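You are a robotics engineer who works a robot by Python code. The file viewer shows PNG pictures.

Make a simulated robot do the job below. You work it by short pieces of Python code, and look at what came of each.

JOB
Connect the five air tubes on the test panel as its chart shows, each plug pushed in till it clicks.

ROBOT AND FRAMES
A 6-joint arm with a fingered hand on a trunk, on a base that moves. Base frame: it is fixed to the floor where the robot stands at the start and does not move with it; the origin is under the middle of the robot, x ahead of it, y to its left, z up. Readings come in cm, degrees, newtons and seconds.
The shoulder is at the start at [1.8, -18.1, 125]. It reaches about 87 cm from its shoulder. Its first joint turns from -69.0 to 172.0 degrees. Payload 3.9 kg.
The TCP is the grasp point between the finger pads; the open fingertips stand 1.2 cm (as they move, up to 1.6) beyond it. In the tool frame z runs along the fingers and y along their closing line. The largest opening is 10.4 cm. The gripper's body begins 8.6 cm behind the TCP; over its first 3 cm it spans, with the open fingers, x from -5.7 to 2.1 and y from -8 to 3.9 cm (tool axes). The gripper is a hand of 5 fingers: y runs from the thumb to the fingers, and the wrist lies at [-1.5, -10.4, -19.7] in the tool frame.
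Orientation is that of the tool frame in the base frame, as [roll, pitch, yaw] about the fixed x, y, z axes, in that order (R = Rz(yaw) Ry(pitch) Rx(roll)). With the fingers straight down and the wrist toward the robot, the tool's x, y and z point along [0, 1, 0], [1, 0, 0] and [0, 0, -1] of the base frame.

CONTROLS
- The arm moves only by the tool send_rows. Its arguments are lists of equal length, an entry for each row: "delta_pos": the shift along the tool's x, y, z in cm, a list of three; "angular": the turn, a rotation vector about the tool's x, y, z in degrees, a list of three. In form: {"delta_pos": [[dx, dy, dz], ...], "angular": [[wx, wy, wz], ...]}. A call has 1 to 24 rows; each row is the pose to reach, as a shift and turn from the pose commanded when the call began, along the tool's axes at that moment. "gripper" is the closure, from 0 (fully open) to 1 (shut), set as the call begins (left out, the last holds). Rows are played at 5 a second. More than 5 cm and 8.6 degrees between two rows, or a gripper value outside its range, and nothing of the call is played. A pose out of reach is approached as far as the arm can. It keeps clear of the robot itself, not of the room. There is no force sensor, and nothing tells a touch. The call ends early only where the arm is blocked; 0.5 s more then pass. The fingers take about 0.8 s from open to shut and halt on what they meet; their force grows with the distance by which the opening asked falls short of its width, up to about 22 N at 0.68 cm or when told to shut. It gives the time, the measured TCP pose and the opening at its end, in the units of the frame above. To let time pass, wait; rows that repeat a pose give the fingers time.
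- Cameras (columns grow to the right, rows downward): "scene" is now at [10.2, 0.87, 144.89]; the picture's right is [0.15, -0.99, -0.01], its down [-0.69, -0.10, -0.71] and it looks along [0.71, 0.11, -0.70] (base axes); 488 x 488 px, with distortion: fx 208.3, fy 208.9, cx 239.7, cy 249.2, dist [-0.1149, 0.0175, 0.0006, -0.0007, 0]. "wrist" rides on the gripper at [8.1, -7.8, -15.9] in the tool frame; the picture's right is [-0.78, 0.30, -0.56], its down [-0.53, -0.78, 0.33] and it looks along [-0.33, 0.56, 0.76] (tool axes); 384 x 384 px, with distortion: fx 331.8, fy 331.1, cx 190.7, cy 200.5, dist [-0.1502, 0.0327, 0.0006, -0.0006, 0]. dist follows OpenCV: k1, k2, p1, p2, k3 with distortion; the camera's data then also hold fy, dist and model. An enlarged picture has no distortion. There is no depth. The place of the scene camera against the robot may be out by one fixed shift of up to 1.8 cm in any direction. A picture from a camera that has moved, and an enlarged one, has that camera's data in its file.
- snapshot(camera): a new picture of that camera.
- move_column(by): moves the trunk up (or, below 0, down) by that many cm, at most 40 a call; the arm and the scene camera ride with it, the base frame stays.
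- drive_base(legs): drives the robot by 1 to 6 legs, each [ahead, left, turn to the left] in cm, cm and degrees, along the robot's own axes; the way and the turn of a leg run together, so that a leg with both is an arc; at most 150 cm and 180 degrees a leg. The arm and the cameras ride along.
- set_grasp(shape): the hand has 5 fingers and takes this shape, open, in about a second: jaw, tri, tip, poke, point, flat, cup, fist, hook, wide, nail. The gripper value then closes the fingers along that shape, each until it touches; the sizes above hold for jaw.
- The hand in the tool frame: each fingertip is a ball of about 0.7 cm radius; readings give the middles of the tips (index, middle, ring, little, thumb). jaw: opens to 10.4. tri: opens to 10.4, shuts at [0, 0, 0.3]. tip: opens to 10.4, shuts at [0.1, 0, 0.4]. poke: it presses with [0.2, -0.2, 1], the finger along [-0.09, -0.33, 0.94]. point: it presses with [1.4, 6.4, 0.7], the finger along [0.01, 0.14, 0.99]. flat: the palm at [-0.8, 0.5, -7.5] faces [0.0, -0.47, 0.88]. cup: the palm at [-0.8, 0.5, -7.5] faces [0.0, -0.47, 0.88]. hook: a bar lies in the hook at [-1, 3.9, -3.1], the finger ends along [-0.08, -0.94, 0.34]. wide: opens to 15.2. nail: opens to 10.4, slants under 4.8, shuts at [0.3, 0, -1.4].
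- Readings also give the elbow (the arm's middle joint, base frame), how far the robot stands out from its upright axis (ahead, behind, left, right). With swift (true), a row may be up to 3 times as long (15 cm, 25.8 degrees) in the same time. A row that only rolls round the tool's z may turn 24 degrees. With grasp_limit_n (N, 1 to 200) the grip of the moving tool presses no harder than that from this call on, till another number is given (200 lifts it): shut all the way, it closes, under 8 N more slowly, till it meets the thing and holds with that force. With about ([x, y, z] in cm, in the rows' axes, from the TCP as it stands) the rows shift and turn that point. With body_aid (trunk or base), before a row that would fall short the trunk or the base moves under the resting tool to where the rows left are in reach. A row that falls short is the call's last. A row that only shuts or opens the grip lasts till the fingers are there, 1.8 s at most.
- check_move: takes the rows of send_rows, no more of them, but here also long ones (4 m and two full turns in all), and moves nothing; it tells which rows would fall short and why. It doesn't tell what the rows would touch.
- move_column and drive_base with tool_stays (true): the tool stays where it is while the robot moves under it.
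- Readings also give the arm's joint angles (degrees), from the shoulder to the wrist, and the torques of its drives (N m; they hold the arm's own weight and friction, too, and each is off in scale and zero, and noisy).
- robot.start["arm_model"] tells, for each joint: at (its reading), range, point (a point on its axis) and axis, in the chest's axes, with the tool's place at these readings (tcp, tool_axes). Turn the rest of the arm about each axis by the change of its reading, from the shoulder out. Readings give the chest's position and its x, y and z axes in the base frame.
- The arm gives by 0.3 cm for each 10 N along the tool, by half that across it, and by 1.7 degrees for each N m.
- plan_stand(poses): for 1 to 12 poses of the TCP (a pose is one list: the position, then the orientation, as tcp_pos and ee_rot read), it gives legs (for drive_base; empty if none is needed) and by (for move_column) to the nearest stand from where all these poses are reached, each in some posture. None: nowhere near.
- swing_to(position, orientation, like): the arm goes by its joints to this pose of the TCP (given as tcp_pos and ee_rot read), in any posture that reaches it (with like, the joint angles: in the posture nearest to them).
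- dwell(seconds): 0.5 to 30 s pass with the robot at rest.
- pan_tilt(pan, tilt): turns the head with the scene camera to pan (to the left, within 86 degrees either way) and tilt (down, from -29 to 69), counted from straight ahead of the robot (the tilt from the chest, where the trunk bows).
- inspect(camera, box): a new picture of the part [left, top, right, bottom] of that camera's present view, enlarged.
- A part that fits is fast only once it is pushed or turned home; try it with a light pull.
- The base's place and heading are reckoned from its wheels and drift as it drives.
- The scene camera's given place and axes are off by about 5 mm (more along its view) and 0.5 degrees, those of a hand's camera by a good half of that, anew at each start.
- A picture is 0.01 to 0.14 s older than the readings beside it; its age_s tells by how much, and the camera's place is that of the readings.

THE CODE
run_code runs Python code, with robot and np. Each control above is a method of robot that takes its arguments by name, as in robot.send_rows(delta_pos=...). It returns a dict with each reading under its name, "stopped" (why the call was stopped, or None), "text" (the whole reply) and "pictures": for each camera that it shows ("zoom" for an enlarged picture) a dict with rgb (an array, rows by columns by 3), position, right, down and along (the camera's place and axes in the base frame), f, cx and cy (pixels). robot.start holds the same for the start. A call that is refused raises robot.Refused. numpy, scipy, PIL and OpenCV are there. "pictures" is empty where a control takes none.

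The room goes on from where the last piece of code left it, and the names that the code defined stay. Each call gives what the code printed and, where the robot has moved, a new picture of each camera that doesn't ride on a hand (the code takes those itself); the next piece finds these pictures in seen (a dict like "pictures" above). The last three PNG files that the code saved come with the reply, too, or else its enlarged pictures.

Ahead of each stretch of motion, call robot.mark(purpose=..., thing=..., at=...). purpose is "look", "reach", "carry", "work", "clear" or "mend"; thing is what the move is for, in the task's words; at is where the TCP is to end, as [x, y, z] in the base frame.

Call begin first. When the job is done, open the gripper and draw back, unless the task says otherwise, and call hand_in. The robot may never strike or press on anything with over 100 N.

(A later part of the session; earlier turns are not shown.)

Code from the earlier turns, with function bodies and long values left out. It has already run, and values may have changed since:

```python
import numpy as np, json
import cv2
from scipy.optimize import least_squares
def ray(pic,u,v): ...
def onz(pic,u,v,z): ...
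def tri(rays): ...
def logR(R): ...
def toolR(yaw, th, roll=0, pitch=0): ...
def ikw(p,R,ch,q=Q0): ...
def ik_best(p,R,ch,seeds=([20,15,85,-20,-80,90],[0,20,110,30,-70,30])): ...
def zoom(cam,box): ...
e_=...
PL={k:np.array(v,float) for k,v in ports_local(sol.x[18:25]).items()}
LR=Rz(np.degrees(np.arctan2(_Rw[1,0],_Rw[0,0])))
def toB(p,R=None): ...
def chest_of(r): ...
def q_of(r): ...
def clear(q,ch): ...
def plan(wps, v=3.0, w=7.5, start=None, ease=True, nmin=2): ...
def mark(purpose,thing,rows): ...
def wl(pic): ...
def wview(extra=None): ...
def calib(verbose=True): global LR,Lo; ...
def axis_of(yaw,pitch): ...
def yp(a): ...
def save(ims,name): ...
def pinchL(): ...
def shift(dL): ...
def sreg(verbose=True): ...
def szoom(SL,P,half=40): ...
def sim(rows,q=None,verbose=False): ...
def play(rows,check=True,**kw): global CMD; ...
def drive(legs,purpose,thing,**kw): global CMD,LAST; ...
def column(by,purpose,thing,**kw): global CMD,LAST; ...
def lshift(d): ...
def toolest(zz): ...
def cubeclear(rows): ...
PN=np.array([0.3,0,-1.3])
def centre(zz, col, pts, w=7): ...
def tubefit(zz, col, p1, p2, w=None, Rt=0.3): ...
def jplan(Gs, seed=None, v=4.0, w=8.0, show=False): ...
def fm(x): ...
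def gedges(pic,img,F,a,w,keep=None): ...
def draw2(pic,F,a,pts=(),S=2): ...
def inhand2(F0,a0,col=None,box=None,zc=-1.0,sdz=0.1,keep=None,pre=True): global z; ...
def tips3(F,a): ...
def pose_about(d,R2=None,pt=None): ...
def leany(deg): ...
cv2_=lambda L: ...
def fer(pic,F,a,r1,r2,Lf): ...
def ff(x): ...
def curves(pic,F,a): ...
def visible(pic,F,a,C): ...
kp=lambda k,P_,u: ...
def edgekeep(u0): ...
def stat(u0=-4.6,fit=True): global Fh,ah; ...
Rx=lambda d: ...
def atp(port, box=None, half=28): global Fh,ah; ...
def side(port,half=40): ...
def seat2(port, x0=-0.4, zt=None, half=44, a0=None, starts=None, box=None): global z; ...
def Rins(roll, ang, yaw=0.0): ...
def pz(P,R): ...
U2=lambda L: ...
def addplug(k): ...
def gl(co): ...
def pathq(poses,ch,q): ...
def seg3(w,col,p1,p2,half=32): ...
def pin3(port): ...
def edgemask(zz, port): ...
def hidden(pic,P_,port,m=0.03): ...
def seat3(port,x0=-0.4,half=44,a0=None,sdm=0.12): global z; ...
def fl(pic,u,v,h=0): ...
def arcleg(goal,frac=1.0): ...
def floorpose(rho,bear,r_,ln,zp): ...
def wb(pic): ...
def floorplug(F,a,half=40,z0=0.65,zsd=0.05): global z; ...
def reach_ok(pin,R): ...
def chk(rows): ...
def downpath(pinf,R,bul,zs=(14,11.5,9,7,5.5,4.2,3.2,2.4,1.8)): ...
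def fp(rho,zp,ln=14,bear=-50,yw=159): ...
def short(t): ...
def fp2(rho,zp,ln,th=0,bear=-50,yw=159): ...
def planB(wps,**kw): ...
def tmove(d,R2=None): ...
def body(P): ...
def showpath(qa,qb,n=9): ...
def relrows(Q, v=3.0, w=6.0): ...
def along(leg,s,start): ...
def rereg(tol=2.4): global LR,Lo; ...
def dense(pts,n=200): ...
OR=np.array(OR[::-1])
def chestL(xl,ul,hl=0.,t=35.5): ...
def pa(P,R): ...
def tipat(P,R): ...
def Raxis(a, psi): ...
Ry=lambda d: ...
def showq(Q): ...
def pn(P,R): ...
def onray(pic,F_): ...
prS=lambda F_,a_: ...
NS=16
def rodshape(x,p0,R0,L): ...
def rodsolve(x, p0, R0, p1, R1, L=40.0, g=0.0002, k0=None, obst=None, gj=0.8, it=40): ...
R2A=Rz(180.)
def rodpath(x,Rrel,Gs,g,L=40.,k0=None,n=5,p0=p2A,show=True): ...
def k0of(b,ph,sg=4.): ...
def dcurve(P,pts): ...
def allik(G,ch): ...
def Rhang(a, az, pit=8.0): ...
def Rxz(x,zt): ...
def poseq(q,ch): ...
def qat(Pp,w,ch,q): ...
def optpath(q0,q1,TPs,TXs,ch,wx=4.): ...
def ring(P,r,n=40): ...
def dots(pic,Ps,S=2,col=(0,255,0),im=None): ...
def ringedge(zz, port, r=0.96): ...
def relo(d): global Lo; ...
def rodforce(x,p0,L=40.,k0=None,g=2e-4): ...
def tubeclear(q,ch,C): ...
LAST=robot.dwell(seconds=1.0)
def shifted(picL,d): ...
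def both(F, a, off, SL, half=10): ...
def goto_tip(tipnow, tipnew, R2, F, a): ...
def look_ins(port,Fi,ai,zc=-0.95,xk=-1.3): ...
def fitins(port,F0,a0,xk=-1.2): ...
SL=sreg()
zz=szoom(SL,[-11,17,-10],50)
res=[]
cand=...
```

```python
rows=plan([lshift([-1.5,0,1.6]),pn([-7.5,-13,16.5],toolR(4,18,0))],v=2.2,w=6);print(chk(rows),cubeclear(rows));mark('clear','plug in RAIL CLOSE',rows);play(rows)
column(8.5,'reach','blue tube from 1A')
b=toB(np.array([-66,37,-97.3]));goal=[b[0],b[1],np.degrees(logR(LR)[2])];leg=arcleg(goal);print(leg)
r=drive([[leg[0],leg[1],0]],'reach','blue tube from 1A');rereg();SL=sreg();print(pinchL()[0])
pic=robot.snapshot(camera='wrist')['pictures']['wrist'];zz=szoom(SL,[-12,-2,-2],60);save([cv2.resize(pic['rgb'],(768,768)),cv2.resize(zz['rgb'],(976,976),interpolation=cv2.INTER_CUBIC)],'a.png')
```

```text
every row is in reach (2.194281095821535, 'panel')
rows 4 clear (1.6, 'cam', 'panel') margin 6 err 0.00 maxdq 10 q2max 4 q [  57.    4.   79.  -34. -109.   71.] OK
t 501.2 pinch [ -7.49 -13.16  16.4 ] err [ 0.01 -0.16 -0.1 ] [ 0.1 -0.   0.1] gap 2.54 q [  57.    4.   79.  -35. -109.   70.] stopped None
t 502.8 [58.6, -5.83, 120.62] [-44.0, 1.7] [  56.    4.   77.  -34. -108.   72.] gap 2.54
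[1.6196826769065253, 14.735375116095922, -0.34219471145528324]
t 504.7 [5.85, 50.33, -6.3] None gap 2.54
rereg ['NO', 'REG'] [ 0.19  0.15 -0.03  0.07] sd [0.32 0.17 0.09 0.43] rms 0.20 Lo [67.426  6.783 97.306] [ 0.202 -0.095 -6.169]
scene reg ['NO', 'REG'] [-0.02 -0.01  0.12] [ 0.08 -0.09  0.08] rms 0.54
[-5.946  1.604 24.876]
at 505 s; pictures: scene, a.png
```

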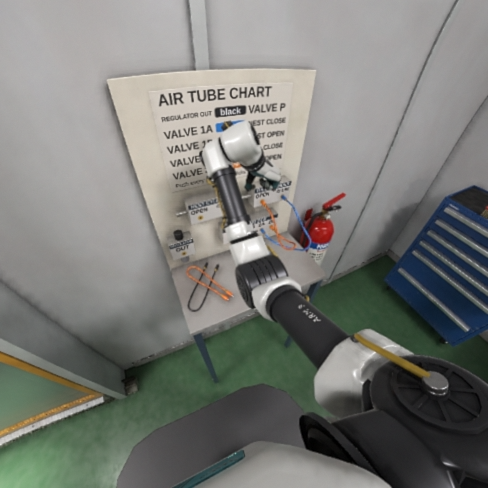

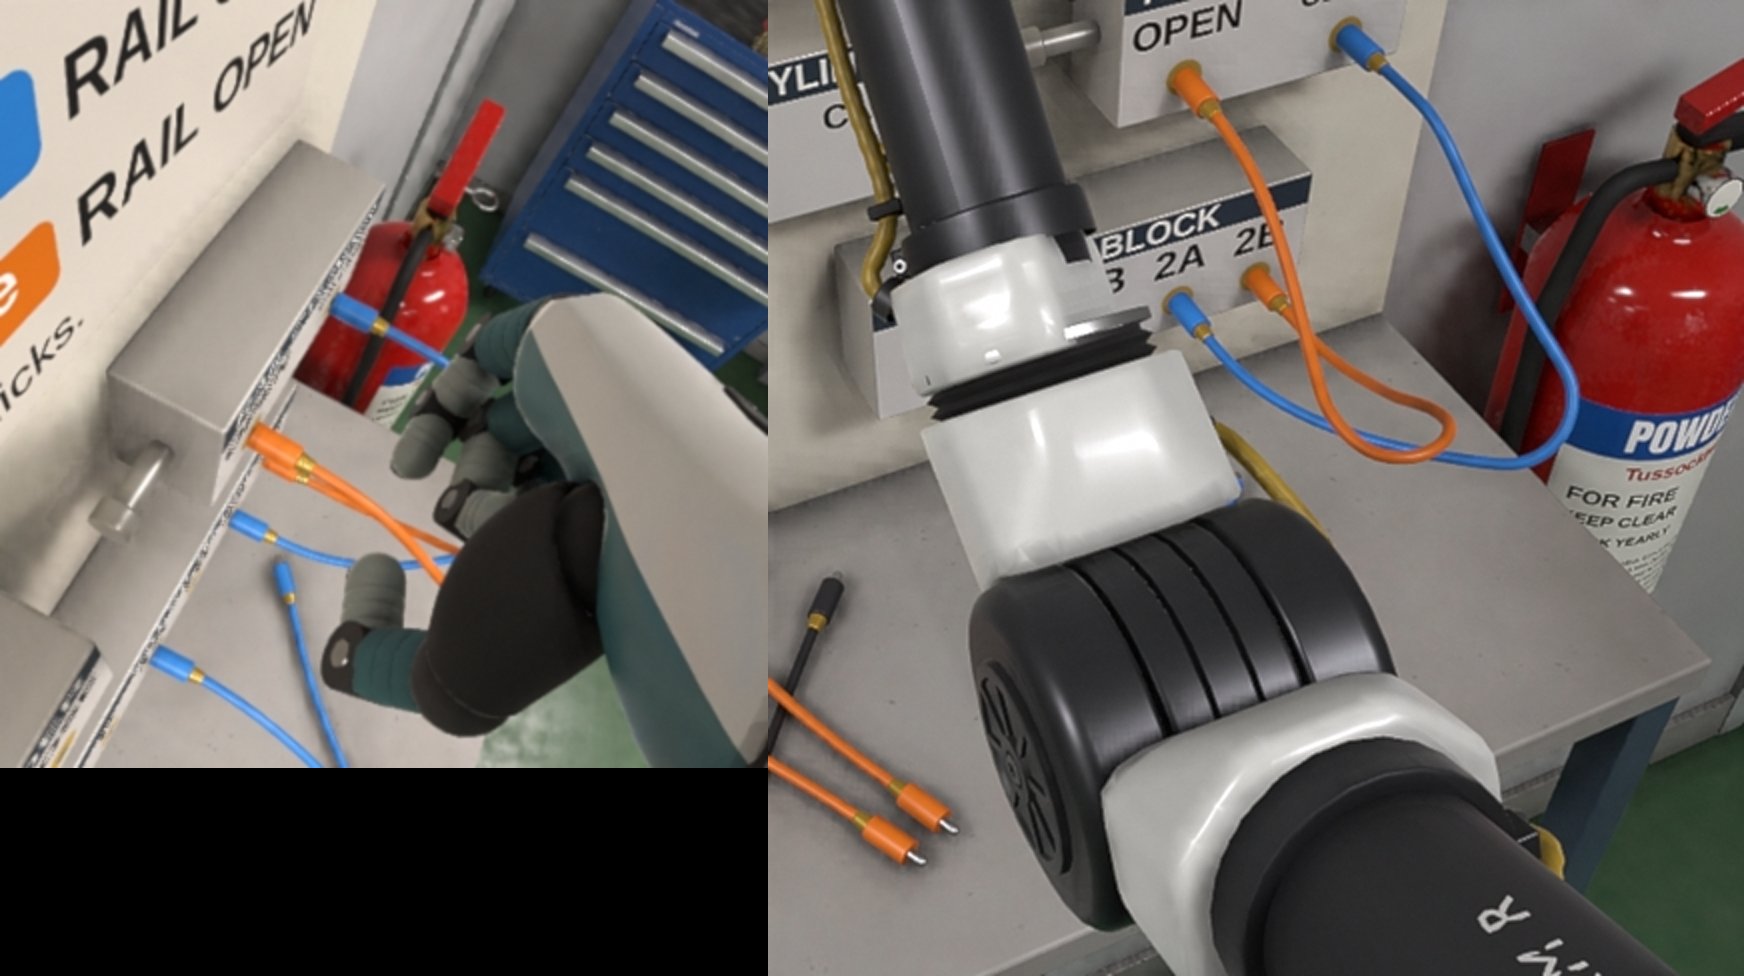

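```python
Wa=wl(pic);ch=chest_of(LAST)
def pathclear(rows,C,q=None):
    q=q_of(LAST) if q is None else q;out=[]
    for p,R in rows: q,_=ikw(p,R,ch,q);out.append(tubeclear(q,ch,C))
    return min(out),out[-1]
for yw,th,rl in [(132,0,-25),(132,10,-25),(132,0,-35),(115,0,-25),(115,10,-15),(100,10,-15),(132,15,-35)]:
    G=pn([-14.5,3,-9],toolR(yw,th,rl));q,er=ik_best(*toB(*G),ch,seeds=[[12,32,78,85,-55,-65]]);print(yw,th,rl,q.round(0),tubeclear(q,ch,OR),clear(q,ch),round(cubeclear([toB(*G)])[0],1))
```

```text
132 0 -25 [ 15.  35.  72.  90. -57. -70.] (1.5, 'wrist') (np.float64(4.7), 'thumb', 'table') 12.1
132 10 -25 [ 24.  34.  58.  93. -69. -73.] (1.0, 'wrist') (np.float64(4.7), 'thumb', 'table') 12.5
132 0 -35 [ 15.  36.  64. 107. -56. -85.] (4.4, 'wrist') (np.float64(3.7), 'thumb', 'table') 10.1
115 0 -25 [  5.  32.  86.  72. -39. -46.] (3.8, 'flange') (np.float64(4.7), 'thumb', 'table') 12.2
115 10 -15 [ 13.  32.  79.  71. -55. -40.] (0.2, 'wrist') (np.float64(5.5), 'thumb', 'table') 14.8
100 10 -15 [  6.  29.  88.  52. -46. -17.] (2.4, 'flange') (np.float64(5.5), 'thumb', 'table') 14.8
132 15 -35 [ 37.  33.  30. 103. -79. -92.] (3.8, 'palm') (np.float64(3.5), 'wrist', 'table') 9.8
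at 505 s; pictures: none, as the robot has not moved
```

```python
Rb=toolR(120,4,-25);Pb=np.array([-14.5,3,-9]);Gh=pn(Pb-6*Rb[:,2],Rb)
qh,er=ik_best(*toB(*Gh),ch,seeds=[[8,32,86,72,-45,-50]]);print(qh.round(0),er)
q1,er=ik_best(*toB(*pn([-12,7,14],toolR(60,16,-10))),ch,seeds=[q_of(LAST)]);print(q1.round(0),er)
rows=jplan([q1,qh],show=True);print(chk(rows),cubeclear(rows),pathclear(rows,OR));sim(rows)
```

```text
[  3.  44.  91.  87. -44. -46.] 0.0003078517348821427
[ 23.  14. 114.   3. -89.  36.] 0.0037859268902422447
[-6.2  1.7 24. ] [  54.    5.   80.  -32. -106.   70.] (np.float64(7.0), 'cam', 'panel')
[-7.5  2.5 20.8] [  45.    7.   92.  -24. -102.   62.] (np.float64(7.1), 'pip', 'rail')
[-9.7  4.1 18.2] [ 34.   9. 105. -14. -97.  52.] (np.float64(8.0), 'pip', 'rail')
[-11.5   6.   15.8] [ 26.  12. 113.  -4. -92.  42.] (np.float64(9.6), 'pip', 'nest')
[-12.2   7.6  12.5] [ 21.  15. 114.   7. -86.  31.] (np.float64(9.2), 'pip', 'nest')
[-13.1   9.1   8.9] [ 16.  19. 114.  20. -80.  19.] (np.float64(9.7), 'pip', 'nest')
[-14.4  10.4   5.4] [ 12.  24. 113.  34. -72.   5.] (np.float64(10.6), 'little', 'plug1A')
[-16.1  10.5   1.6] [  7.  30. 109.  53. -62. -13.] (np.float64(9.4), 'little', 'plug1A')
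[-16.7   5.   -2.6] [  3.  41.  97.  79. -49. -39.] (np.float64(9.6), 'little', 'plug1A')
[-16.5   1.4  -3.6] [  3.  44.  91.  87. -44. -46.] (np.float64(9.4), 'little', 'plug2A')
every row is in reach (7.658405497674465, 'panel') ((-1.5, 'palm'), (-1.3, 'palm'))
rows 19 clear (7.0, 'cam', 'panel') margin 9 err 0.01 maxdq 15 q2max 44 q [  3.  44.  91.  87. -44. -46.] OK
at 505 s; pictures: scene
```

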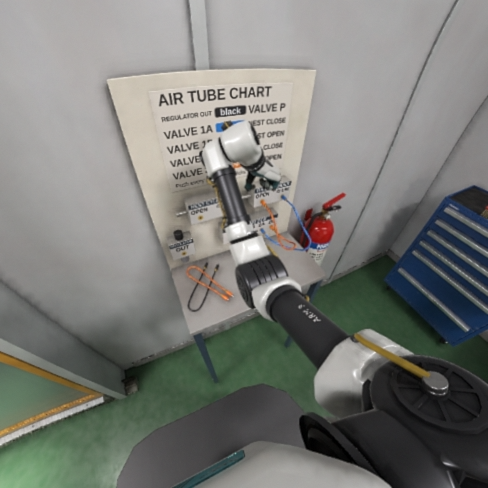

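```python
for yw,th,rl in [(132,0,25),(132,0,35),(115,0,25),(115,-10,25),(115,10,25),(100,0,20),(100,-10,20),(115,-15,0),(115,-20,-10),(115,-25,-25),(100,-15,0)]:
  out=[]
  for h in (0,3,6):
    R_=toolR(yw,th,rl);G=pn(np.array([-15,3.5,-9])+[0,0,h],R_);q,er=ik_best(*toB(*G),ch,seeds=[[25,10,85,30,-85,-30],[12,32,78,85,-55,-65]]);out.append(tubeclear(q,ch,OR))
    if h==0: q_=q;e_=er
  print(yw,th,rl,q_.round(0),round(e_,1),out,clear(q_,ch))
```

```text
132 0 25 [ 33.  14.  65.  21. -90. -47.] 0.0 [(-1.6, 'wrist'), (0.7, 'flange'), (1.5, 'flange')] (np.float64(4.6), 'pip', 'table')
132 0 35 [ 39.  10.  54.  10. -92. -48.] 0.0 [(-0.2, 'wrist'), (1.5, 'wrist'), (3.1, 'flange')] (np.float64(3.8), 'palm', 'plug1A')
115 0 25 [ 32.  15.  67.  19. -89. -30.] 0.0 [(-1.2, 'wrist'), (0.4, 'flange'), (1.3, 'flange')] (np.float64(4.6), 'pip', 'table')
115 -10 25 [ 28.  12.  72.  10. -86. -34.] 0.0 [(0.9, 'wrist'), (2.3, 'flange'), (3.1, 'flange')] (np.float64(4.5), 'pip', 'table')
115 10 25 [ 36.  17.  59.  28. -90. -28.] 0.0 [(-2.4, 'wrist'), (-1.4, 'flange'), (-0.7, 'flange')] (np.float64(4.5), 'little', 'table')
100 0 20 [ 26.  16.  74.  19. -84. -14.] 0.0 [(-0.6, 'wrist'), (-0.1, 'flange'), (1.0, 'palm')] (np.float64(4.9), 'pip', 'table')
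100 -10 20 [ 25.  12.  77.   7. -83. -18.] 0.0 [(1.2, 'wrist'), (2.0, 'flange'), (2.4, 'palm')] (np.float64(4.8), 'pip', 'table')
115 -15 0 [ 11.  19.  91.  23. -62. -30.] 0.0 [(1.5, 'wrist'), (1.4, 'flange'), (1.6, 'palm')] (np.float64(6.0), 'pip', 'table')
115 -20 -10 [  4.  19.  95.  22. -48. -29.] 0.0 [(4.2, 'flange'), (3.0, 'flange'), (1.9, 'palm')] (np.float64(5.5), 'thumb', 'table')
115 -25 -25 [ -3.  19.  94.  23. -25. -29.] 0.0 [(6.3, 'palm'), (4.1, 'palm'), (2.6, 'palm')] (np.float64(4.1), 'thumb', 'table')
100 -15 0 [ 11.  14.  91.   7. -62. -14.] 0.0 [(3.4, 'wrist'), (3.0, 'flange'), (2.2, 'palm')] (np.float64(6.0), 'pip', 'table')
at 505 s; pictures: none, as the robot has not moved
```

```python
Gh=pn([-14.5,4,1.5],toolR(108,-12,0));qh,er=ik_best(*toB(*Gh),ch,seeds=[[11,19,91,23,-62,-30]]);print(qh.round(0),er)
q1,er=ik_best(*toB(*pn([-11,6,15],toolR(55,10,0))),ch,seeds=[q_of(LAST)]);print(q1.round(0),er)
rows=jplan([q1,Gh],seed=qh);print(chk(rows),cubeclear(rows),pathclear(rows,OR));mark('reach','blue tube from 1A, free leg',rows);play(rows,gripper=0.78)
pic=robot.snapshot(camera='wrist')['pictures']['wrist'];Wb=wl(pic);save([cv2.resize(Wa['rgb'],(768,768)),cv2.resize(pic['rgb'],(768,768))],'a.png')
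```

```text
[ 16.  21. 104.  22. -80. -16.] 0.0001085412143531274
[  34.   11.  104.   -2. -102.   34.] 8.272021872502637e-05
every row is in reach (7.3891957079584705, 'panel') ((2.9, 'palm'), (2.9, 'palm'))
rows 16 clear (6.7, 'cam', 'panel') margin 8 err 0.01 maxdq 7 q2max 21 q [ 16.  21. 104.  22. -80. -16.] OK
t 508.3 pinch [-14.71   3.69   1.55] err [-0.2  -0.31  0.05] [-0.  -0.2  0.2] gap 2.38 q [ 16.  21. 104.  21. -80. -17.] stopped None
at 508 s; pictures: scene, a.png
```

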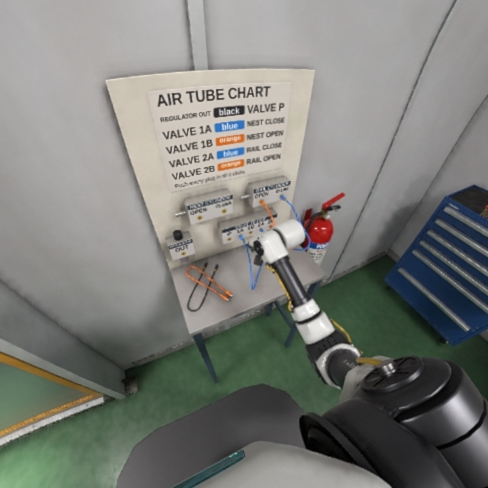

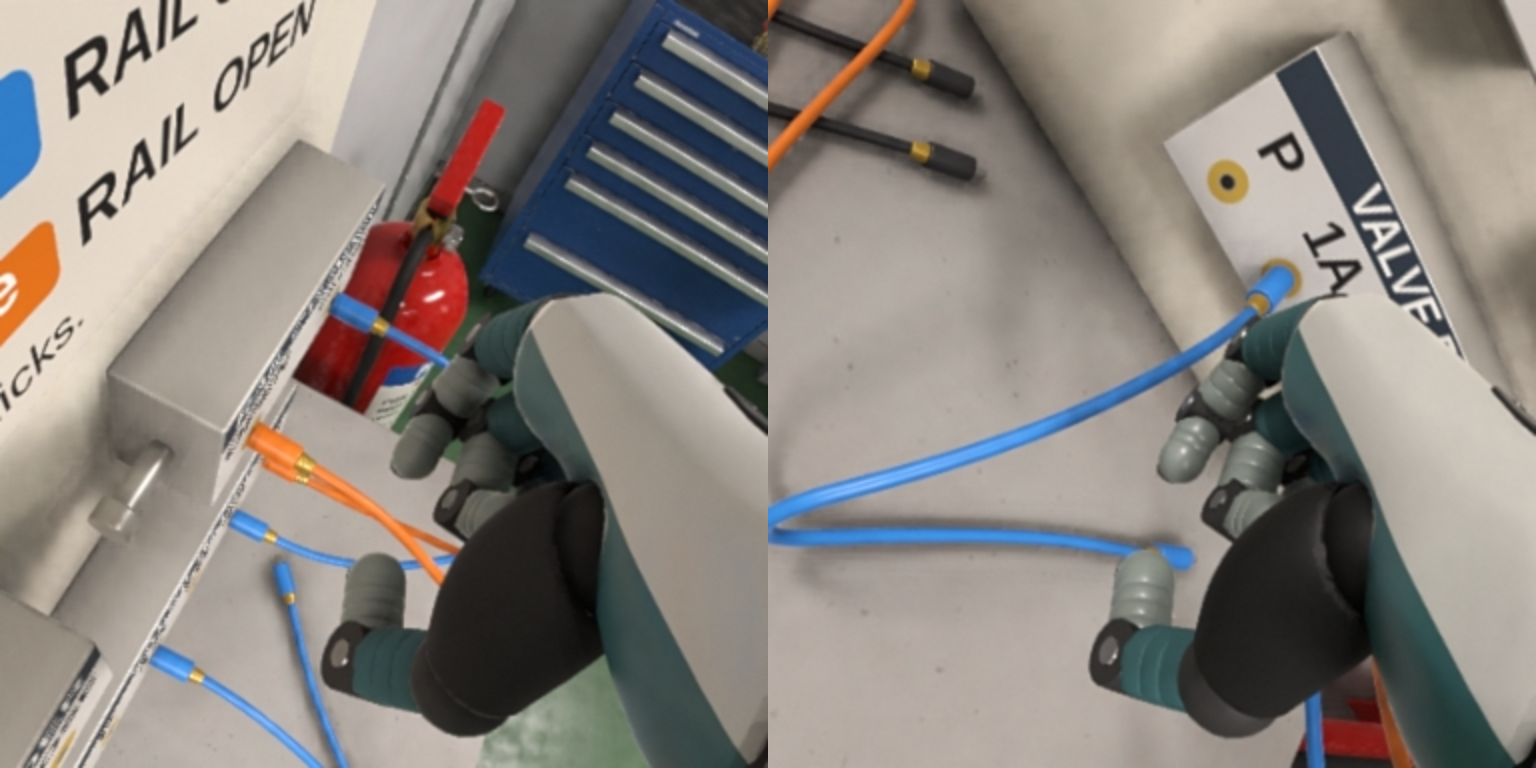

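```python
pic=wview();rereg();calib();SL=sreg();Wb=wl(pic)
zz=szoom(SL,[-13,3,-7],26);save([cv2.resize(zz['rgb'],(976,976),interpolation=cv2.INTER_CUBIC)],'a.png')
def tricurve(A,ca,B,cb,step=4):
    Rs=[ray(B,*u) for u in cb];out=[]
    for u in ca[::step]:
        r1=ray(A,*u);T=[tri([r1,r2]) for r2 in Rs];k=int(np.argmin([t[1][0] for t in T]))
        if 0<k<len(Rs)-1: out.append(np.r_[T[k][0],T[k][1][0]])
    return np.array(out)
c2=centre(Wb,'b',(np.array([(790,537),(860,536),(940,536),(1020,539),(1080,544),(1128,550)])-[768,0])/2,w=7)
c1=centre(Wb,'b',(np.array([(790,508),(860,486),(940,462),(1020,435),(1100,400),(1180,362),(1245,315)])-[768,0])/2,w=7)
for c in (c1,c2):
    for i in range(2,len(c)-8,9):
        P_,D=tubefit(Wb,'b',c[i],c[i+6]);print(np.median(P_,0).round(1),end=' ')
    print()
```

```text
ports seen ['P']
rereg ['1B', 'NC', 'NO', 'P', 'REG'] [-0.02  0.04 -0.05 -0.07] sd [0.13 0.12 0.07 0.15] rms 0.39 Lo [67.403  6.827 97.255] [ 0.202 -0.095 -6.239]
views 20 rms 0.40 dt [-0.091 -0.374 -0.241] [0.041 0.03  0.038] dr [-0.433 -0.071 -0.056] s 0.0019 
 Lo [67.388  6.505 97.342] [2.567 0.522 1.474] [ 0.262 -0.092 -6.241] last e [ 0.  0. -0.] [0. 0. 0.]
scene reg ['1B', 'NC', 'NO', 'P', 'REG'] [-0.01 -0.15  0.2 ] [ 0.07 -0.02  0.23] rms 0.77
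[-18.6   9.   -6.3] [-16.7   8.1  -5.5] [-14.5   7.2  -5.1] [-12.3   6.4  -4.4] [-9.3  5.5 -4. ] [-6.4  4.8 -2.9] 
[-17.4   6.7 -12.6] [-15.    4.7 -12.9] [-12.1   2.1 -13.6] [ -9.3  -0.7 -13.2]
at 508 s; pictures: a.png
```

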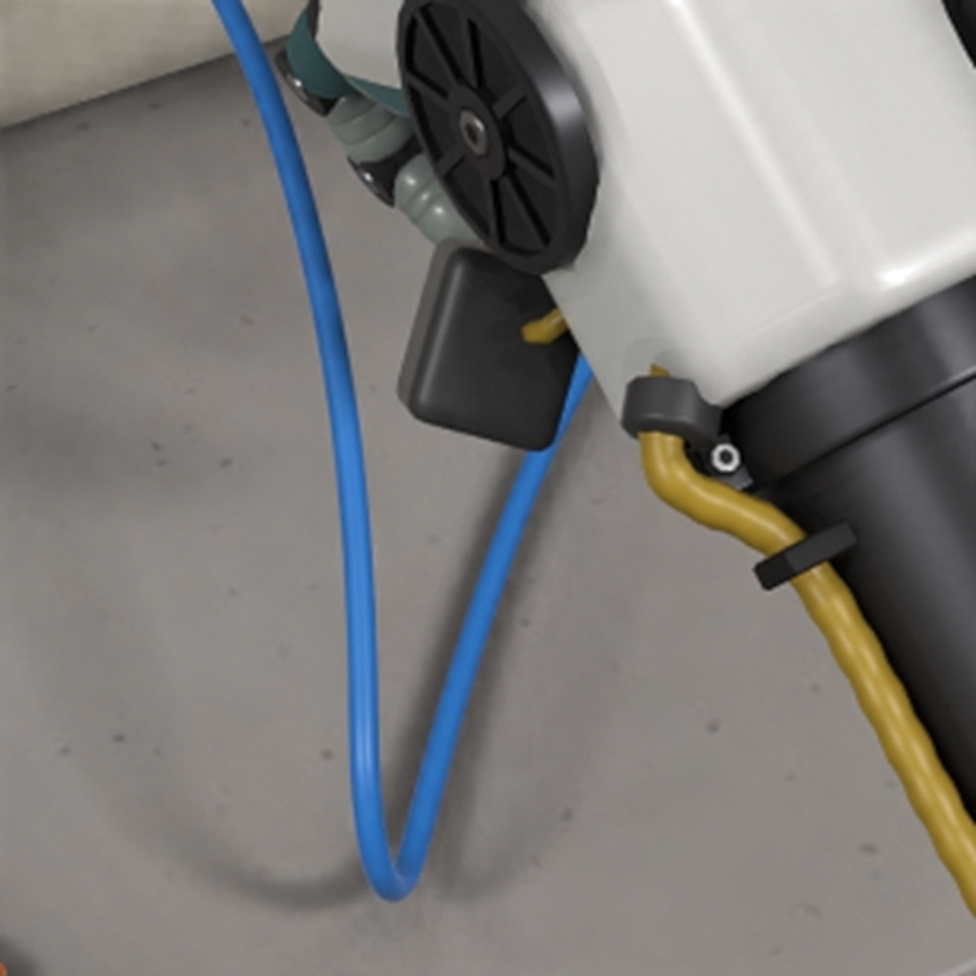

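```python
s1=centre(zz,'b',np.array([(235,5),(285,150),(322,300),(348,450),(360,600),(366,760),(376,850)])/2,w=10)
s2=centre(zz,'b',np.array([(410,868),(440,750),(480,625),(515,520),(535,465)])/2,w=10)
L1=tricurve(Wb,c1,zz,s1,5);L2=tricurve(Wb,c2,zz,s2,3);print(L1.round(2));print(L2.round(2))
sa=centre(Wa,'b',np.array([(292,610),(305,665),(322,715),(338,762)])/2,w=5);print(tricurve(Wb,c2,Wa,sa,3).round(2))
```

```text
[[-19.84   9.53  -5.65   0.01]
 [-19.08   9.24  -4.67   0.  ]
 [-18.21   8.83  -4.16   0.  ]
 [-17.3    8.42  -3.68   0.  ]
 [-16.32   7.99  -3.28   0.  ]
 [-15.21   7.54  -3.01   0.01]
 [-14.42   7.29  -2.07   0.02]
 [-13.04   6.81  -2.03   0.02]
 [-11.94   6.52  -1.38   0.01]
 [-10.05   5.94  -1.46   0.03]
 [ -9.16   5.87  -0.45   0.01]
 [ -7.71   5.64   0.13   0.01]
 [ -5.82   5.39   0.51   0.  ]]
[[-18.39   7.46 -10.99   0.  ]
 [-17.61   6.83 -11.29   0.01]
 [-16.96   6.27 -11.06   0.  ]
 [-16.29   5.68 -10.87   0.01]
 [-15.59   5.06 -10.72   0.  ]
 [-14.83   4.37 -10.67   0.01]
 [-13.98   3.61 -10.77   0.  ]
 [-13.     2.74 -11.04   0.01]
 [-12.45   2.11 -10.41   0.01]
 [-11.18   0.97 -11.08   0.03]]
[[-14.14   3.75 -10.4    0.02]
 [-13.3    2.97 -10.41   0.02]
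 [-12.47   2.17 -10.35   0.03]
 [-11.28   0.95 -10.93   0.06]
 [-10.45   0.09 -10.73   0.03]
 [ -9.65  -0.8  -10.48   0.03]
 [ -8.52  -2.19 -10.78   0.05]
 [ -7.75  -3.14 -10.42   0.04]]
at 508 s; pictures: none, as the robot has not moved
```

```python
p1A=np.array([-3.3,4.8,0])
def dense(P,n=3): return np.concatenate([np.linspace(P[i],P[i+1],n,endpoint=False) for i in range(len(P)-1)]+[P[-1:]])
def rodfree(x,p0,k0,g=2e-4,pin=None,it=60,L=40.):
    l=L/NS;w=np.ones((NS+1,3))/np.sqrt(l);w[[0,-1]]*=np.sqrt(2);w[:,0]*=np.sqrt(0.8)
    def f(x):
        P,Rs,Re=rodshape(x,p0,R2A,L);Pp=np.r_[P,[P[-1]+3*Re[:,0]]];D=dense(Pp)
        r=[((x.reshape(-1,3)-k0)*w).ravel(),np.sqrt(2*g*l*((P[1:,2]+P[:-1,2])/2+60)),[np.sqrt(2*g*12*((Pp[-1,2]+Pp[-2,2])/2+60))]]
        pen=np.maximum(0,np.minimum.reduce([-11.1-D[:,2],D[:,0]+25.7,D[:,2]+15.7]));r+=[pen*0.7]
        if pin is not None:
            i,pp,tt=pin;r+=[(P[i]-pp)*1.0,(Rs[min(i,NS-1)][:,0]-tt)*1.5]
        return np.concatenate(r)
    s=least_squares(f,x,max_nfev=it);P,Rs,Re=rodshape(s.x,p0,R2A,L);return s.x,P,Re
meas1=np.r_[L1[::3,:3],L2[::3,:3],[[-7.75,-3.14,-10.7]]]
for b,ph,sg in [(170,10,3),(180,10,4),(180,25,4),(160,25,3)]:
    k=k0of(b,ph,sg);x0=k.copy();x0[8:,2]+=0.05;x_,P,Re=rodfree(x0.ravel(),p1A,k,g=1.5e-4);print(b,ph,sg,dcurve(P,meas1).round(1),P[8].round(0),P[-1].round(0))
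```

```text
170 10 3 [4.8 3.6 2.5 1.2 0.9 3.5 1.7 0.5 3.  6.9] [-21.   5.  -7.] [ -2.   4. -11.]
180 10 4 [5.  3.7 2.5 1.3 0.9 3.6 1.8 0.4 2.8 6.9] [-20.   4.  -7.] [ -2.   4. -11.]
180 25 4 [5.2 3.7 2.5 1.2 0.9 4.6 3.1 1.2 1.5 5.5] [-20.   4.  -8.] [ -2.   2. -11.]
160 25 3 [4.8 3.6 2.5 1.2 0.9 4.4 2.9 1.2 1.1 4.7] [-20.   4.  -8.] [ -2.   1. -11.]
at 508 s; pictures: none, as the robot has not moved
```

```python
best=None
for b in (140,165,185):
  for ph in (40,55,70):
    for g in (1e-4,1.6e-4):
      k=k0of(b,ph,3);x_,P,Re=rodfree(k.ravel()*0.9,p1A,k,g=g,it=40);e=dcurve(P,meas1);
      if best is None or (e**2).sum()<best[0]: best=((e**2).sum(),b,ph,g,x_,e,P)
print(best[:4],best[5].round(1),best[6][::2].round(0).tolist())
_,b,ph,g,x1,_,P1=best;k=k0of(b,ph,3)
def dirv(yw,pit): return axis_of(yw,pit)
x_=x1
for pp,tt in [((-14,2,-9.5),dirv(-55,0)),((-19,-1,-9),dirv(-90,-5)),((-24,-1,-9.5),dirv(-130,-10)),((-27.5,2,-12.5),dirv(-165,-45))]:
    x_,P,Re=rodfree(x_,p1A,k,g=g,pin=(12,np.array(pp,float),tt));print(pp,P[::2].round(0).astype(int).tolist())
for pl in (0,0.25,0.5):
    k2=k+pl*(x_.reshape(-1,3)-k);xf,P,Re=rodfree(x_,p1A,k2,g=g,it=150);print('plastic',pl,P[::2].round(0).astype(int).tolist(),Re[:,0].round(2))
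```

```text
(np.float64(101.32178708329369), 165, 40, 0.00016) [4.8 3.5 2.5 1.1 0.9 5.1 3.8 2.2 0.5 3.5] [[-3.0, 5.0, 0.0], [-8.0, 5.0, -1.0], [-13.0, 5.0, -2.0], [-18.0, 5.0, -4.0], [-21.0, 4.0, -8.0], [-17.0, 2.0, -10.0], [-12.0, 1.0, -10.0], [-7.0, 0.0, -11.0], [-2.0, -0.0, -11.0]]
(-14, 2, -9.5) [[-3, 5, 0], [-8, 5, -1], [-13, 7, -2], [-17, 8, -4], [-20, 9, -7], [-17, 6, -10], [-14, 2, -10], [-11, -2, -10], [-8, -6, -10]]
(-19, -1, -9) [[-3, 5, 0], [-8, 5, -1], [-13, 6, -2], [-17, 8, -3], [-21, 8, -7], [-20, 4, -9], [-19, -1, -9], [-19, -6, -10], [-19, -11, -11]]
(-24, -1, -9.5) [[-3, 5, 0], [-8, 5, -1], [-13, 6, -2], [-17, 7, -4], [-21, 8, -7], [-22, 4, -9], [-24, -1, -10], [-27, -5, -11], [-30, -9, -12]]
(-27.5, 2, -12.5) [[-3, 5, 0], [-8, 5, -1], [-13, 5, -2], [-18, 5, -3], [-23, 5, -4], [-25, 4, -8], [-27, 2, -12], [-31, 1, -16], [-34, 0, -20]]
plastic 0 [[-3, 5, 0], [-8, 5, 0], [-13, 6, -1], [-18, 7, 0], [-23, 8, -1], [-25, 6, -5], [-25, 4, -9], [-26, 2, -14], [-27, 1, -19]] [-0.16 -0.31 -0.93]
plastic 0.25 [[-3, 5, 0], [-8, 5, -1], [-13, 5, -1], [-18, 6, -1], [-23, 7, -2], [-25, 5, -6], [-25, 4, -11], [-27, 2, -16], [-28, 1, -20]] [-0.19 -0.26 -0.95]
plastic 0.5 [[-3, 5, 0], [-8, 5, -1], [-13, 5, -2], [-18, 6, -3], [-23, 7, -4], [-25, 5, -8], [-26, 4, -13], [-27, 3, -17], [-29, 2, -22]] [-0.26 -0.19 -0.95]
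at 508 s; pictures: none, as the robot has not moved
```

```python
leg1=dense(np.r_[[[-20.6,9.6,-7.5]],L1[:,:3],[[-3.3,4.8,0]]],2);res=[]
for Pp in ([-16,5.4,-10.8],[-14.5,4.1,-10.7],[-13,2.7,-10.7],[-11.3,1,-10.75]):
  for yw in (105,115,125,138):
    for th in (-25,-15,-5,5):
      for rl in (-10,0,10):
        R_=toolR(yw,th,rl);G=pn(Pp,R_);q,er=ikw(*toB(*G),ch,np.array([15,19,90,25,-65,-30.]))
        if er>0.1: continue
        a=tubeclear(q,ch,OR);b=tubeclear(q,ch,leg1);res.append((round(min(a[0],b[0])-(138-yw)/25-abs(rl)/20,1),Pp,yw,th,rl,a,b))
res.sort(key=lambda r:-r[0])
for r_ in res[:14]: print(r_)
```

```text
(0.4, [-14.5, 4.1, -10.7], 138, -25, 0, (0.9, 'wrist'), (0.4, 'palm'))
(0.2, [-11.3, 1, -10.75], 115, -25, -10, (1.6, 'wrist'), (1.6, 'palm'))
(0.1, [-16, 5.4, -10.8], 138, -25, 0, (2.7, 'wrist'), (0.1, 'palm'))
(0.0, [-13, 2.7, -10.7], 138, -25, -10, (1.8, 'wrist'), (0.5, 'knuckle'))
(-0.0, [-11.3, 1, -10.75], 125, -25, -10, (1.0, 'wrist'), (1.8, 'knuckle'))
(-0.1, [-13, 2.7, -10.7], 125, -25, -10, (2.7, 'wrist'), (0.9, 'knuckle'))
(-0.2, [-16, 5.4, -10.8], 138, -15, 0, (-0.2, 'wrist'), (0.2, 'knuckle'))
(-0.3, [-16, 5.4, -10.8], 125, -15, 0, (1.6, 'wrist'), (0.2, 'palm'))
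(-0.4, [-13, 2.7, -10.7], 125, -25, 0, (0.6, 'wrist'), (0.1, 'palm'))
(-0.4, [-13, 2.7, -10.7], 125, -15, -10, (0.7, 'wrist'), (0.6, 'knuckle'))
(-0.6, [-13, 2.7, -10.7], 115, -15, -10, (1.4, 'wrist'), (0.8, 'knuckle'))
(-0.7, [-16, 5.4, -10.8], 115, -5, 0, (0.4, 'wrist'), (0.2, 'knuckle'))
(-0.7, [-14.5, 4.1, -10.7], 125, -25, 0, (2.6, 'wrist'), (-0.2, 'palm'))
(-0.7, [-14.5, 4.1, -10.7], 125, -15, 0, (-0.2, 'wrist'), (0.4, 'palm'))
at 508 s; pictures: none, as the robot has not moved
```

```python
Rb=toolR(128,-19,-3);Pb=np.array([-14.3,3.9,-10.7])
Ws=[pn([-15.2,2.2,-4],toolR(120,-17,-2)),pn(Pb+[-0.2,-0.3,2.2],Rb)]
rows=plan(Ws,v=2.2,w=6);print(chk(rows),pathclear(rows,OR),pathclear(rows,leg1));mark('reach','blue tube from 1A, free leg',rows);play(rows)
pic=robot.snapshot(camera='wrist')['pictures']['wrist'];Wc=wl(pic)
save([dots(Wc,np.r_[L2[:,:3],L1[:,:3]])],'a.png')
```

```text
every row is in reach ((0.3, 'flange'), (0.9, 'wrist')) ((-1.2, 'knuckle'), (-1.2, 'knuckle'))
rows 6 clear (6.5, 'pip', 'table') margin 38 err 0.01 maxdq 6 q2max 25 q [ 10.  22.  92.  35. -59. -45.] OK
t 509.9 pinch [-14.68   3.26  -8.58] err [-0.18 -0.34 -0.08] [-0.1 -0.   0.1] gap 2.38 q [ 10.  22.  92.  34. -60. -45.] stopped None
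at 510 s; pictures: scene, a.png
```

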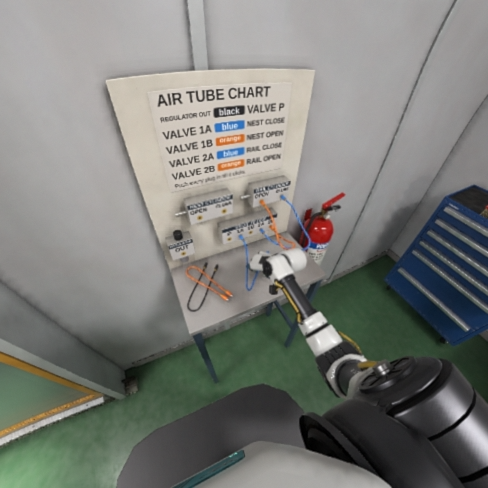

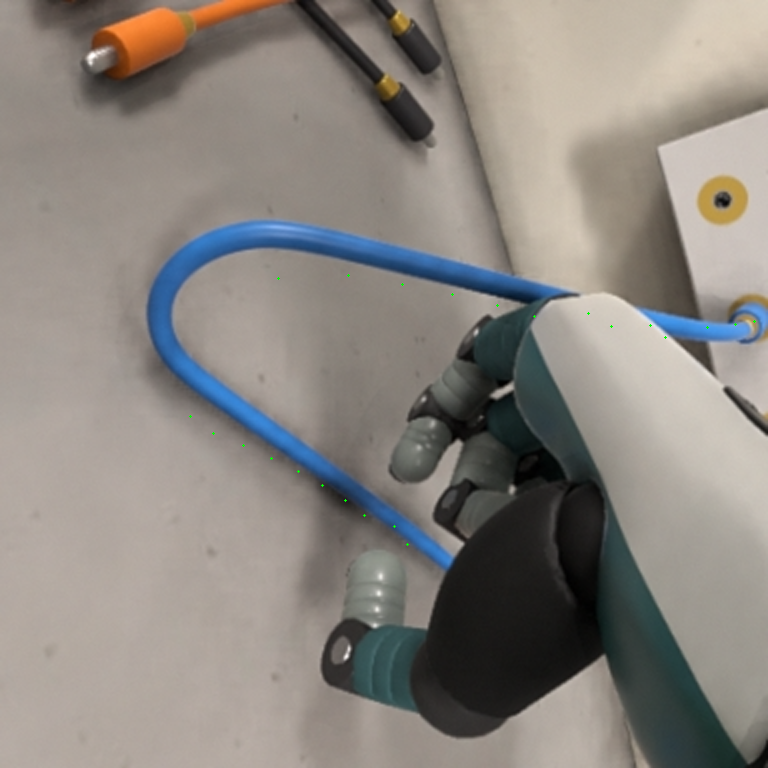

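```python
c=centre(Wc,'b',np.array([(250,420),(300,455),(350,490),(400,527),(440,560)])/2,w=6);Pt=np.array([onz(Wc,*u,-10.8) for u in c]);print(Pt[::3].round(2))
pt,Rt=toolest(Wc);pin=pt+Rt@PN;d=Pt[-1]-Pt[0];d/=np.linalg.norm(d);near=Pt[0]+d*((Pb-Pt[0])@d);print('pinch by cam',pin,'target',near,yp(d))
dl=near-pin;dl[2]=-10.62-(pin[2]+pinchL()[0][2])/2;print(dl)
rows=plan([lshift(dl)],v=1.0);play(rows,check=False)
r=play([shift([0,0,0])]*4,check=False,gripper=1.0,grasp_limit_n=7);print(r['fingertips'])
save([cv2.resize(zoom('wrist',[120,180,260,320])['rgb'],(768,768))],'a.png')
```

```text
[[-16.57   6.9  -10.8 ]
 [-16.02   6.36 -10.8 ]
 [-15.44   5.79 -10.8 ]
 [-14.83   5.19 -10.8 ]
 [-14.17   4.55 -10.8 ]
 [-13.48   3.87 -10.8 ]
 [-12.8    3.13 -10.8 ]
 [-12.05   2.34 -10.8 ]
 [-11.25   1.5  -10.8 ]
 [-10.43   0.59 -10.8 ]]
pinch by cam [-14.572   3.143  -8.465] target [-13.975   4.213 -10.8  ] [-46.013   0.   ]
[ 0.597  1.071 -2.099]
t 511.1 pinch [-14.08   4.36 -10.57] err [-0.18 -0.31  0.03] [0.  0.  0.1] gap 2.38 q [ 11.  19.  88.  32. -58. -47.] stopped None
t 514.0 pinch [-14.08   4.36 -10.53] err [-0.18 -0.31  0.07] [-0.  -0.1  0.2] gap 0.02 q [ 11.  19.  88.  33. -57. -47.] stopped None
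[[0.41, 0.53, -1.28], [-0.78, -0.26, -5.9], [-2.41, -0.48, -6.49], [-3.7, -0.55, -7.02], [0.28, -1.02, -1.45]]
at 514 s; pictures: scene, a.png
```

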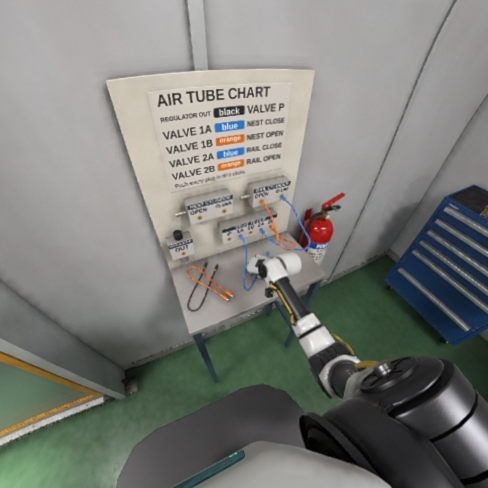

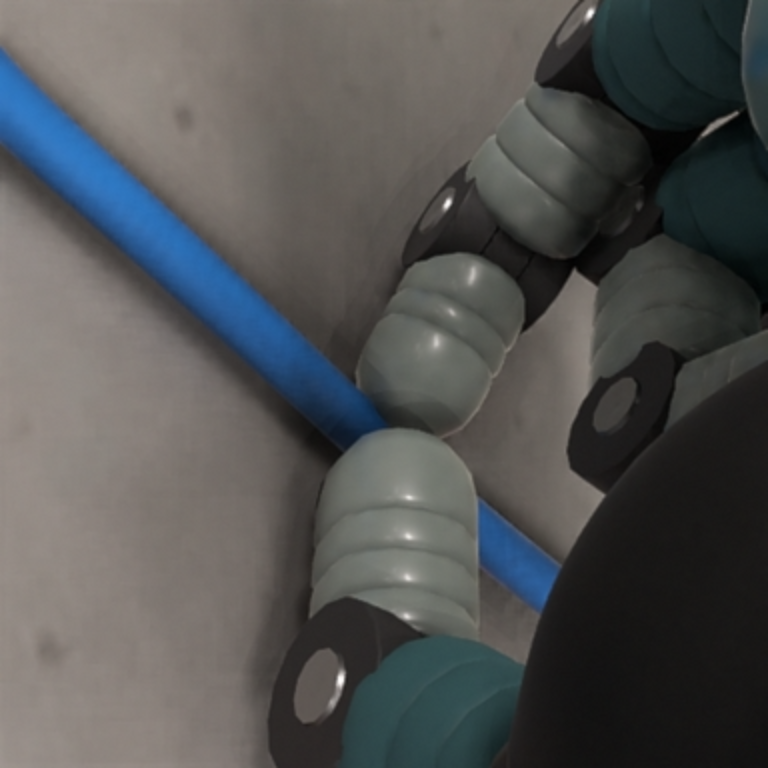

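```python
Ws=[pn([-17.5,2.5,-9],toolR(98,-8,0)),pn([-23.5,2,-9],toolR(55,6,0)),pn([-27.8,4,-12.2],toolR(18,28,0))]
rows=plan(Ws,v=2.2,w=7.5);print(chk(rows),pathclear(rows,OR));sim(rows,verbose=True)
```

```text
every row is in reach ((1.0, 'wrist'), (14.7, 'knuckle'))
[-13.9   3.8 -11.4] [ 11.  19.  89.  30. -58. -42.] 0.0 (np.float64(4.7), 'thumb', 'table')
[-14.8   3.1 -11. ] [ 10.  20.  91.  27. -59. -33.] 0.0 (np.float64(5.3), 'pip', 'table')
[-15.7   2.6 -10.6] [  9.  20.  92.  23. -61. -24.] 0.0 (np.float64(5.7), 'pip', 'table')
[-16.6   2.2 -10.3] [  8.  20.  94.  20. -63. -16.] 0.0 (np.float64(6.0), 'pip', 'table')
[-17.5   2.  -10.2] [  7.  20.  95.  17. -64.  -7.] 0.0 (np.float64(6.0), 'pip', 'table')
[-18.5   1.9 -10.2] [  6.  19.  97.  14. -65.   1.] 0.0 (np.float64(6.0), 'pip', 'table')
[-19.5   1.9 -10.3] [  4.  19.  98.  10. -67.   9.] 0.0 (np.float64(6.1), 'pip', 'table')
[-20.5   1.8 -10.3] [  2.  19. 100.   7. -67.  17.] 0.0 (np.float64(6.1), 'pip', 'table')
[-21.5   1.8 -10.3] [  0.  18. 101.   4. -68.  25.] 0.0 (np.float64(6.1), 'pip', 'table')
[-22.5   1.8 -10.3] [ -2.  18. 103.   2. -68.  33.] 0.0 (np.float64(6.1), 'pip', 'table')
[-23.3   1.8 -10.3] [ -4.  18. 105.  -1. -68.  41.] 0.0 (np.float64(6.0), 'little', 'table')
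[-24.1   1.9 -10.4] [ -6.  17. 106.  -4. -67.  50.] 0.0 (np.float64(5.7), 'little', 'table')
[-24.8   2.1 -10.7] [ -8.  16. 107.  -8. -66.  58.] 0.0 (np.float64(5.4), 'little', 'table')
[-25.5   2.5 -11.1] [-10.  14. 107. -12. -64.  66.] 0.0 (np.float64(5.3), 'pip', 'table')
[-26.1   2.9 -11.7] [-12.  12. 107. -16. -62.  74.] 0.0 (np.float64(4.7), 'pip', 'table')
[-26.7   3.4 -12.4] [-14.  10. 106. -21. -59.  82.] 0.0 (np.float64(4.1), 'pip', 'table')
[-27.3   3.9 -13.2] [-15.   8. 104. -26. -57.  91.] 0.0 (np.float64(3.9), 'pip', 'table')
[-27.5   4.1 -13.5] [-16.   7. 104. -28. -56.  95.] 0.02 (np.float64(4.0), 'pip', 'table')
rows 18 clear (3.9, 'pip', 'table') margin 30 err 0.02 maxdq 9 q2max 20 q [-16.   7. 104. -28. -56.  95.] OK
at 514 s; pictures: scene
```

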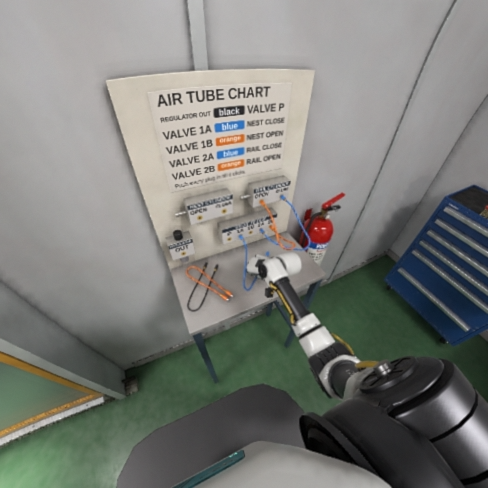

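```python
Ws=[pn([-17.5,2.5,-9],toolR(98,-8,0)),pn([-23,2.5,-8.5],toolR(55,6,0)),pn([-26.6,4.8,-9.8],toolR(15,32,0))]
rows=plan(Ws,v=2.2,w=7.5);print(chk(rows));mark('carry','blue tube from 1A: free end over the table edge, clear of the other ports',rows);play(rows,grasp_limit_n=9)
pic=robot.snapshot(camera='wrist')['pictures']['wrist'];zz=szoom(SL,[-22,3,-10],50);print(LAST['fingertips'])
save([cv2.resize(pic['rgb'],(768,768)),cv2.resize(zz['rgb'],(768,768))],'a.png')
```

```text
every row is in reach
rows 18 clear (4.7, 'thumb', 'table') margin 27 err 0.02 maxdq 9 q2max 20 q [-15.   4. 106. -31. -57.  98.] OK
t 518.9 pinch [-26.75   4.44  -9.83] err [-0.15 -0.36 -0.03] [ 0.  -0.2  0.2] gap 0.02 q [-15.   4. 106. -31. -57.  98.] stopped None
[[0.41, 0.53, -1.28], [-0.78, -0.29, -5.64], [-2.43, -0.53, -6.29], [-3.63, -0.66, -6.79], [0.23, -1.08, -1.42]]
at 520 s; pictures: scene, a.png
```

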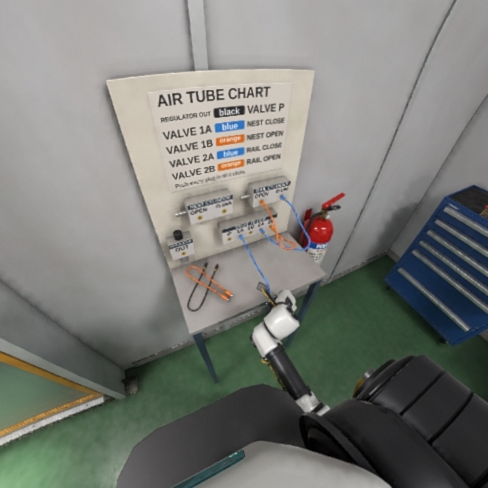

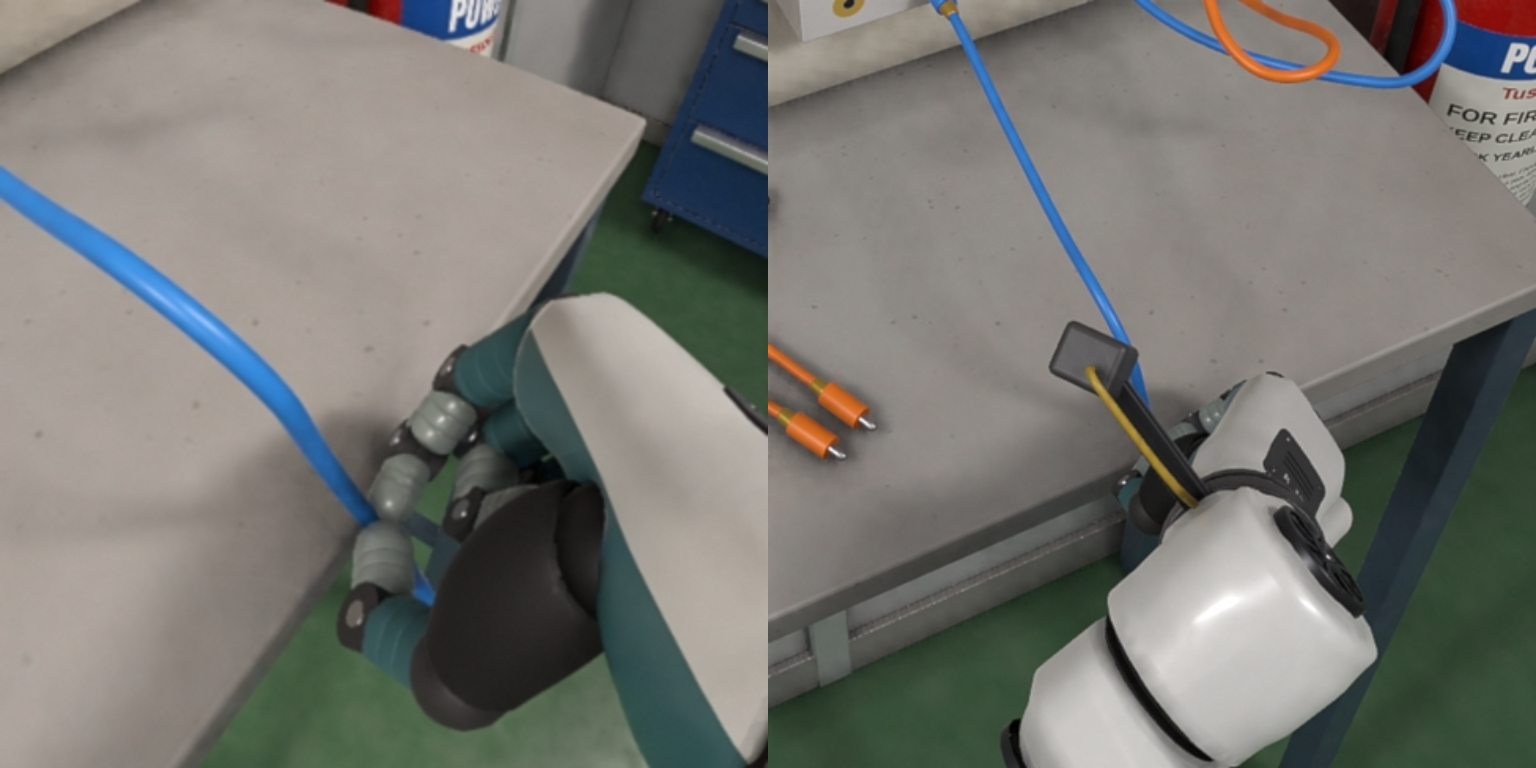

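```python
rows=[shift([0,0,0])]*2+plan([pn([-27.5,5,-5],toolR(28,24,0)),pn([-25,9,1],toolR(65,10,0))],v=2.6,w=7.5);print(chk(rows),pathclear(rows,OR));mark('clear','blue tube from 1A',rows);play(rows,gripper=0.76)
pic=robot.snapshot(camera='wrist')['pictures']['wrist'];zz=szoom(SL,[-22,5,-12],50)
save([cv2.resize(pic['rgb'],(768,768)),cv2.resize(zz['rgb'],(768,768))],'a.png')
```

```text
every row is in reach ((7.4, 'knuckle'), (8.3, 'little'))
rows 11 clear (5.3, 'pip', 'table') margin 17 err 0.00 maxdq 9 q2max 16 q [ -3.  14. 126.   4. -85.  35.] OK
t 523.9 pinch [-25.05   8.71   1.04] err [-0.05 -0.29  0.04] [ 0.2 -0.2  0. ] gap 2.38 q [ -3.  14. 126.   3. -86.  35.] stopped None
at 524 s; pictures: scene, a.png
```

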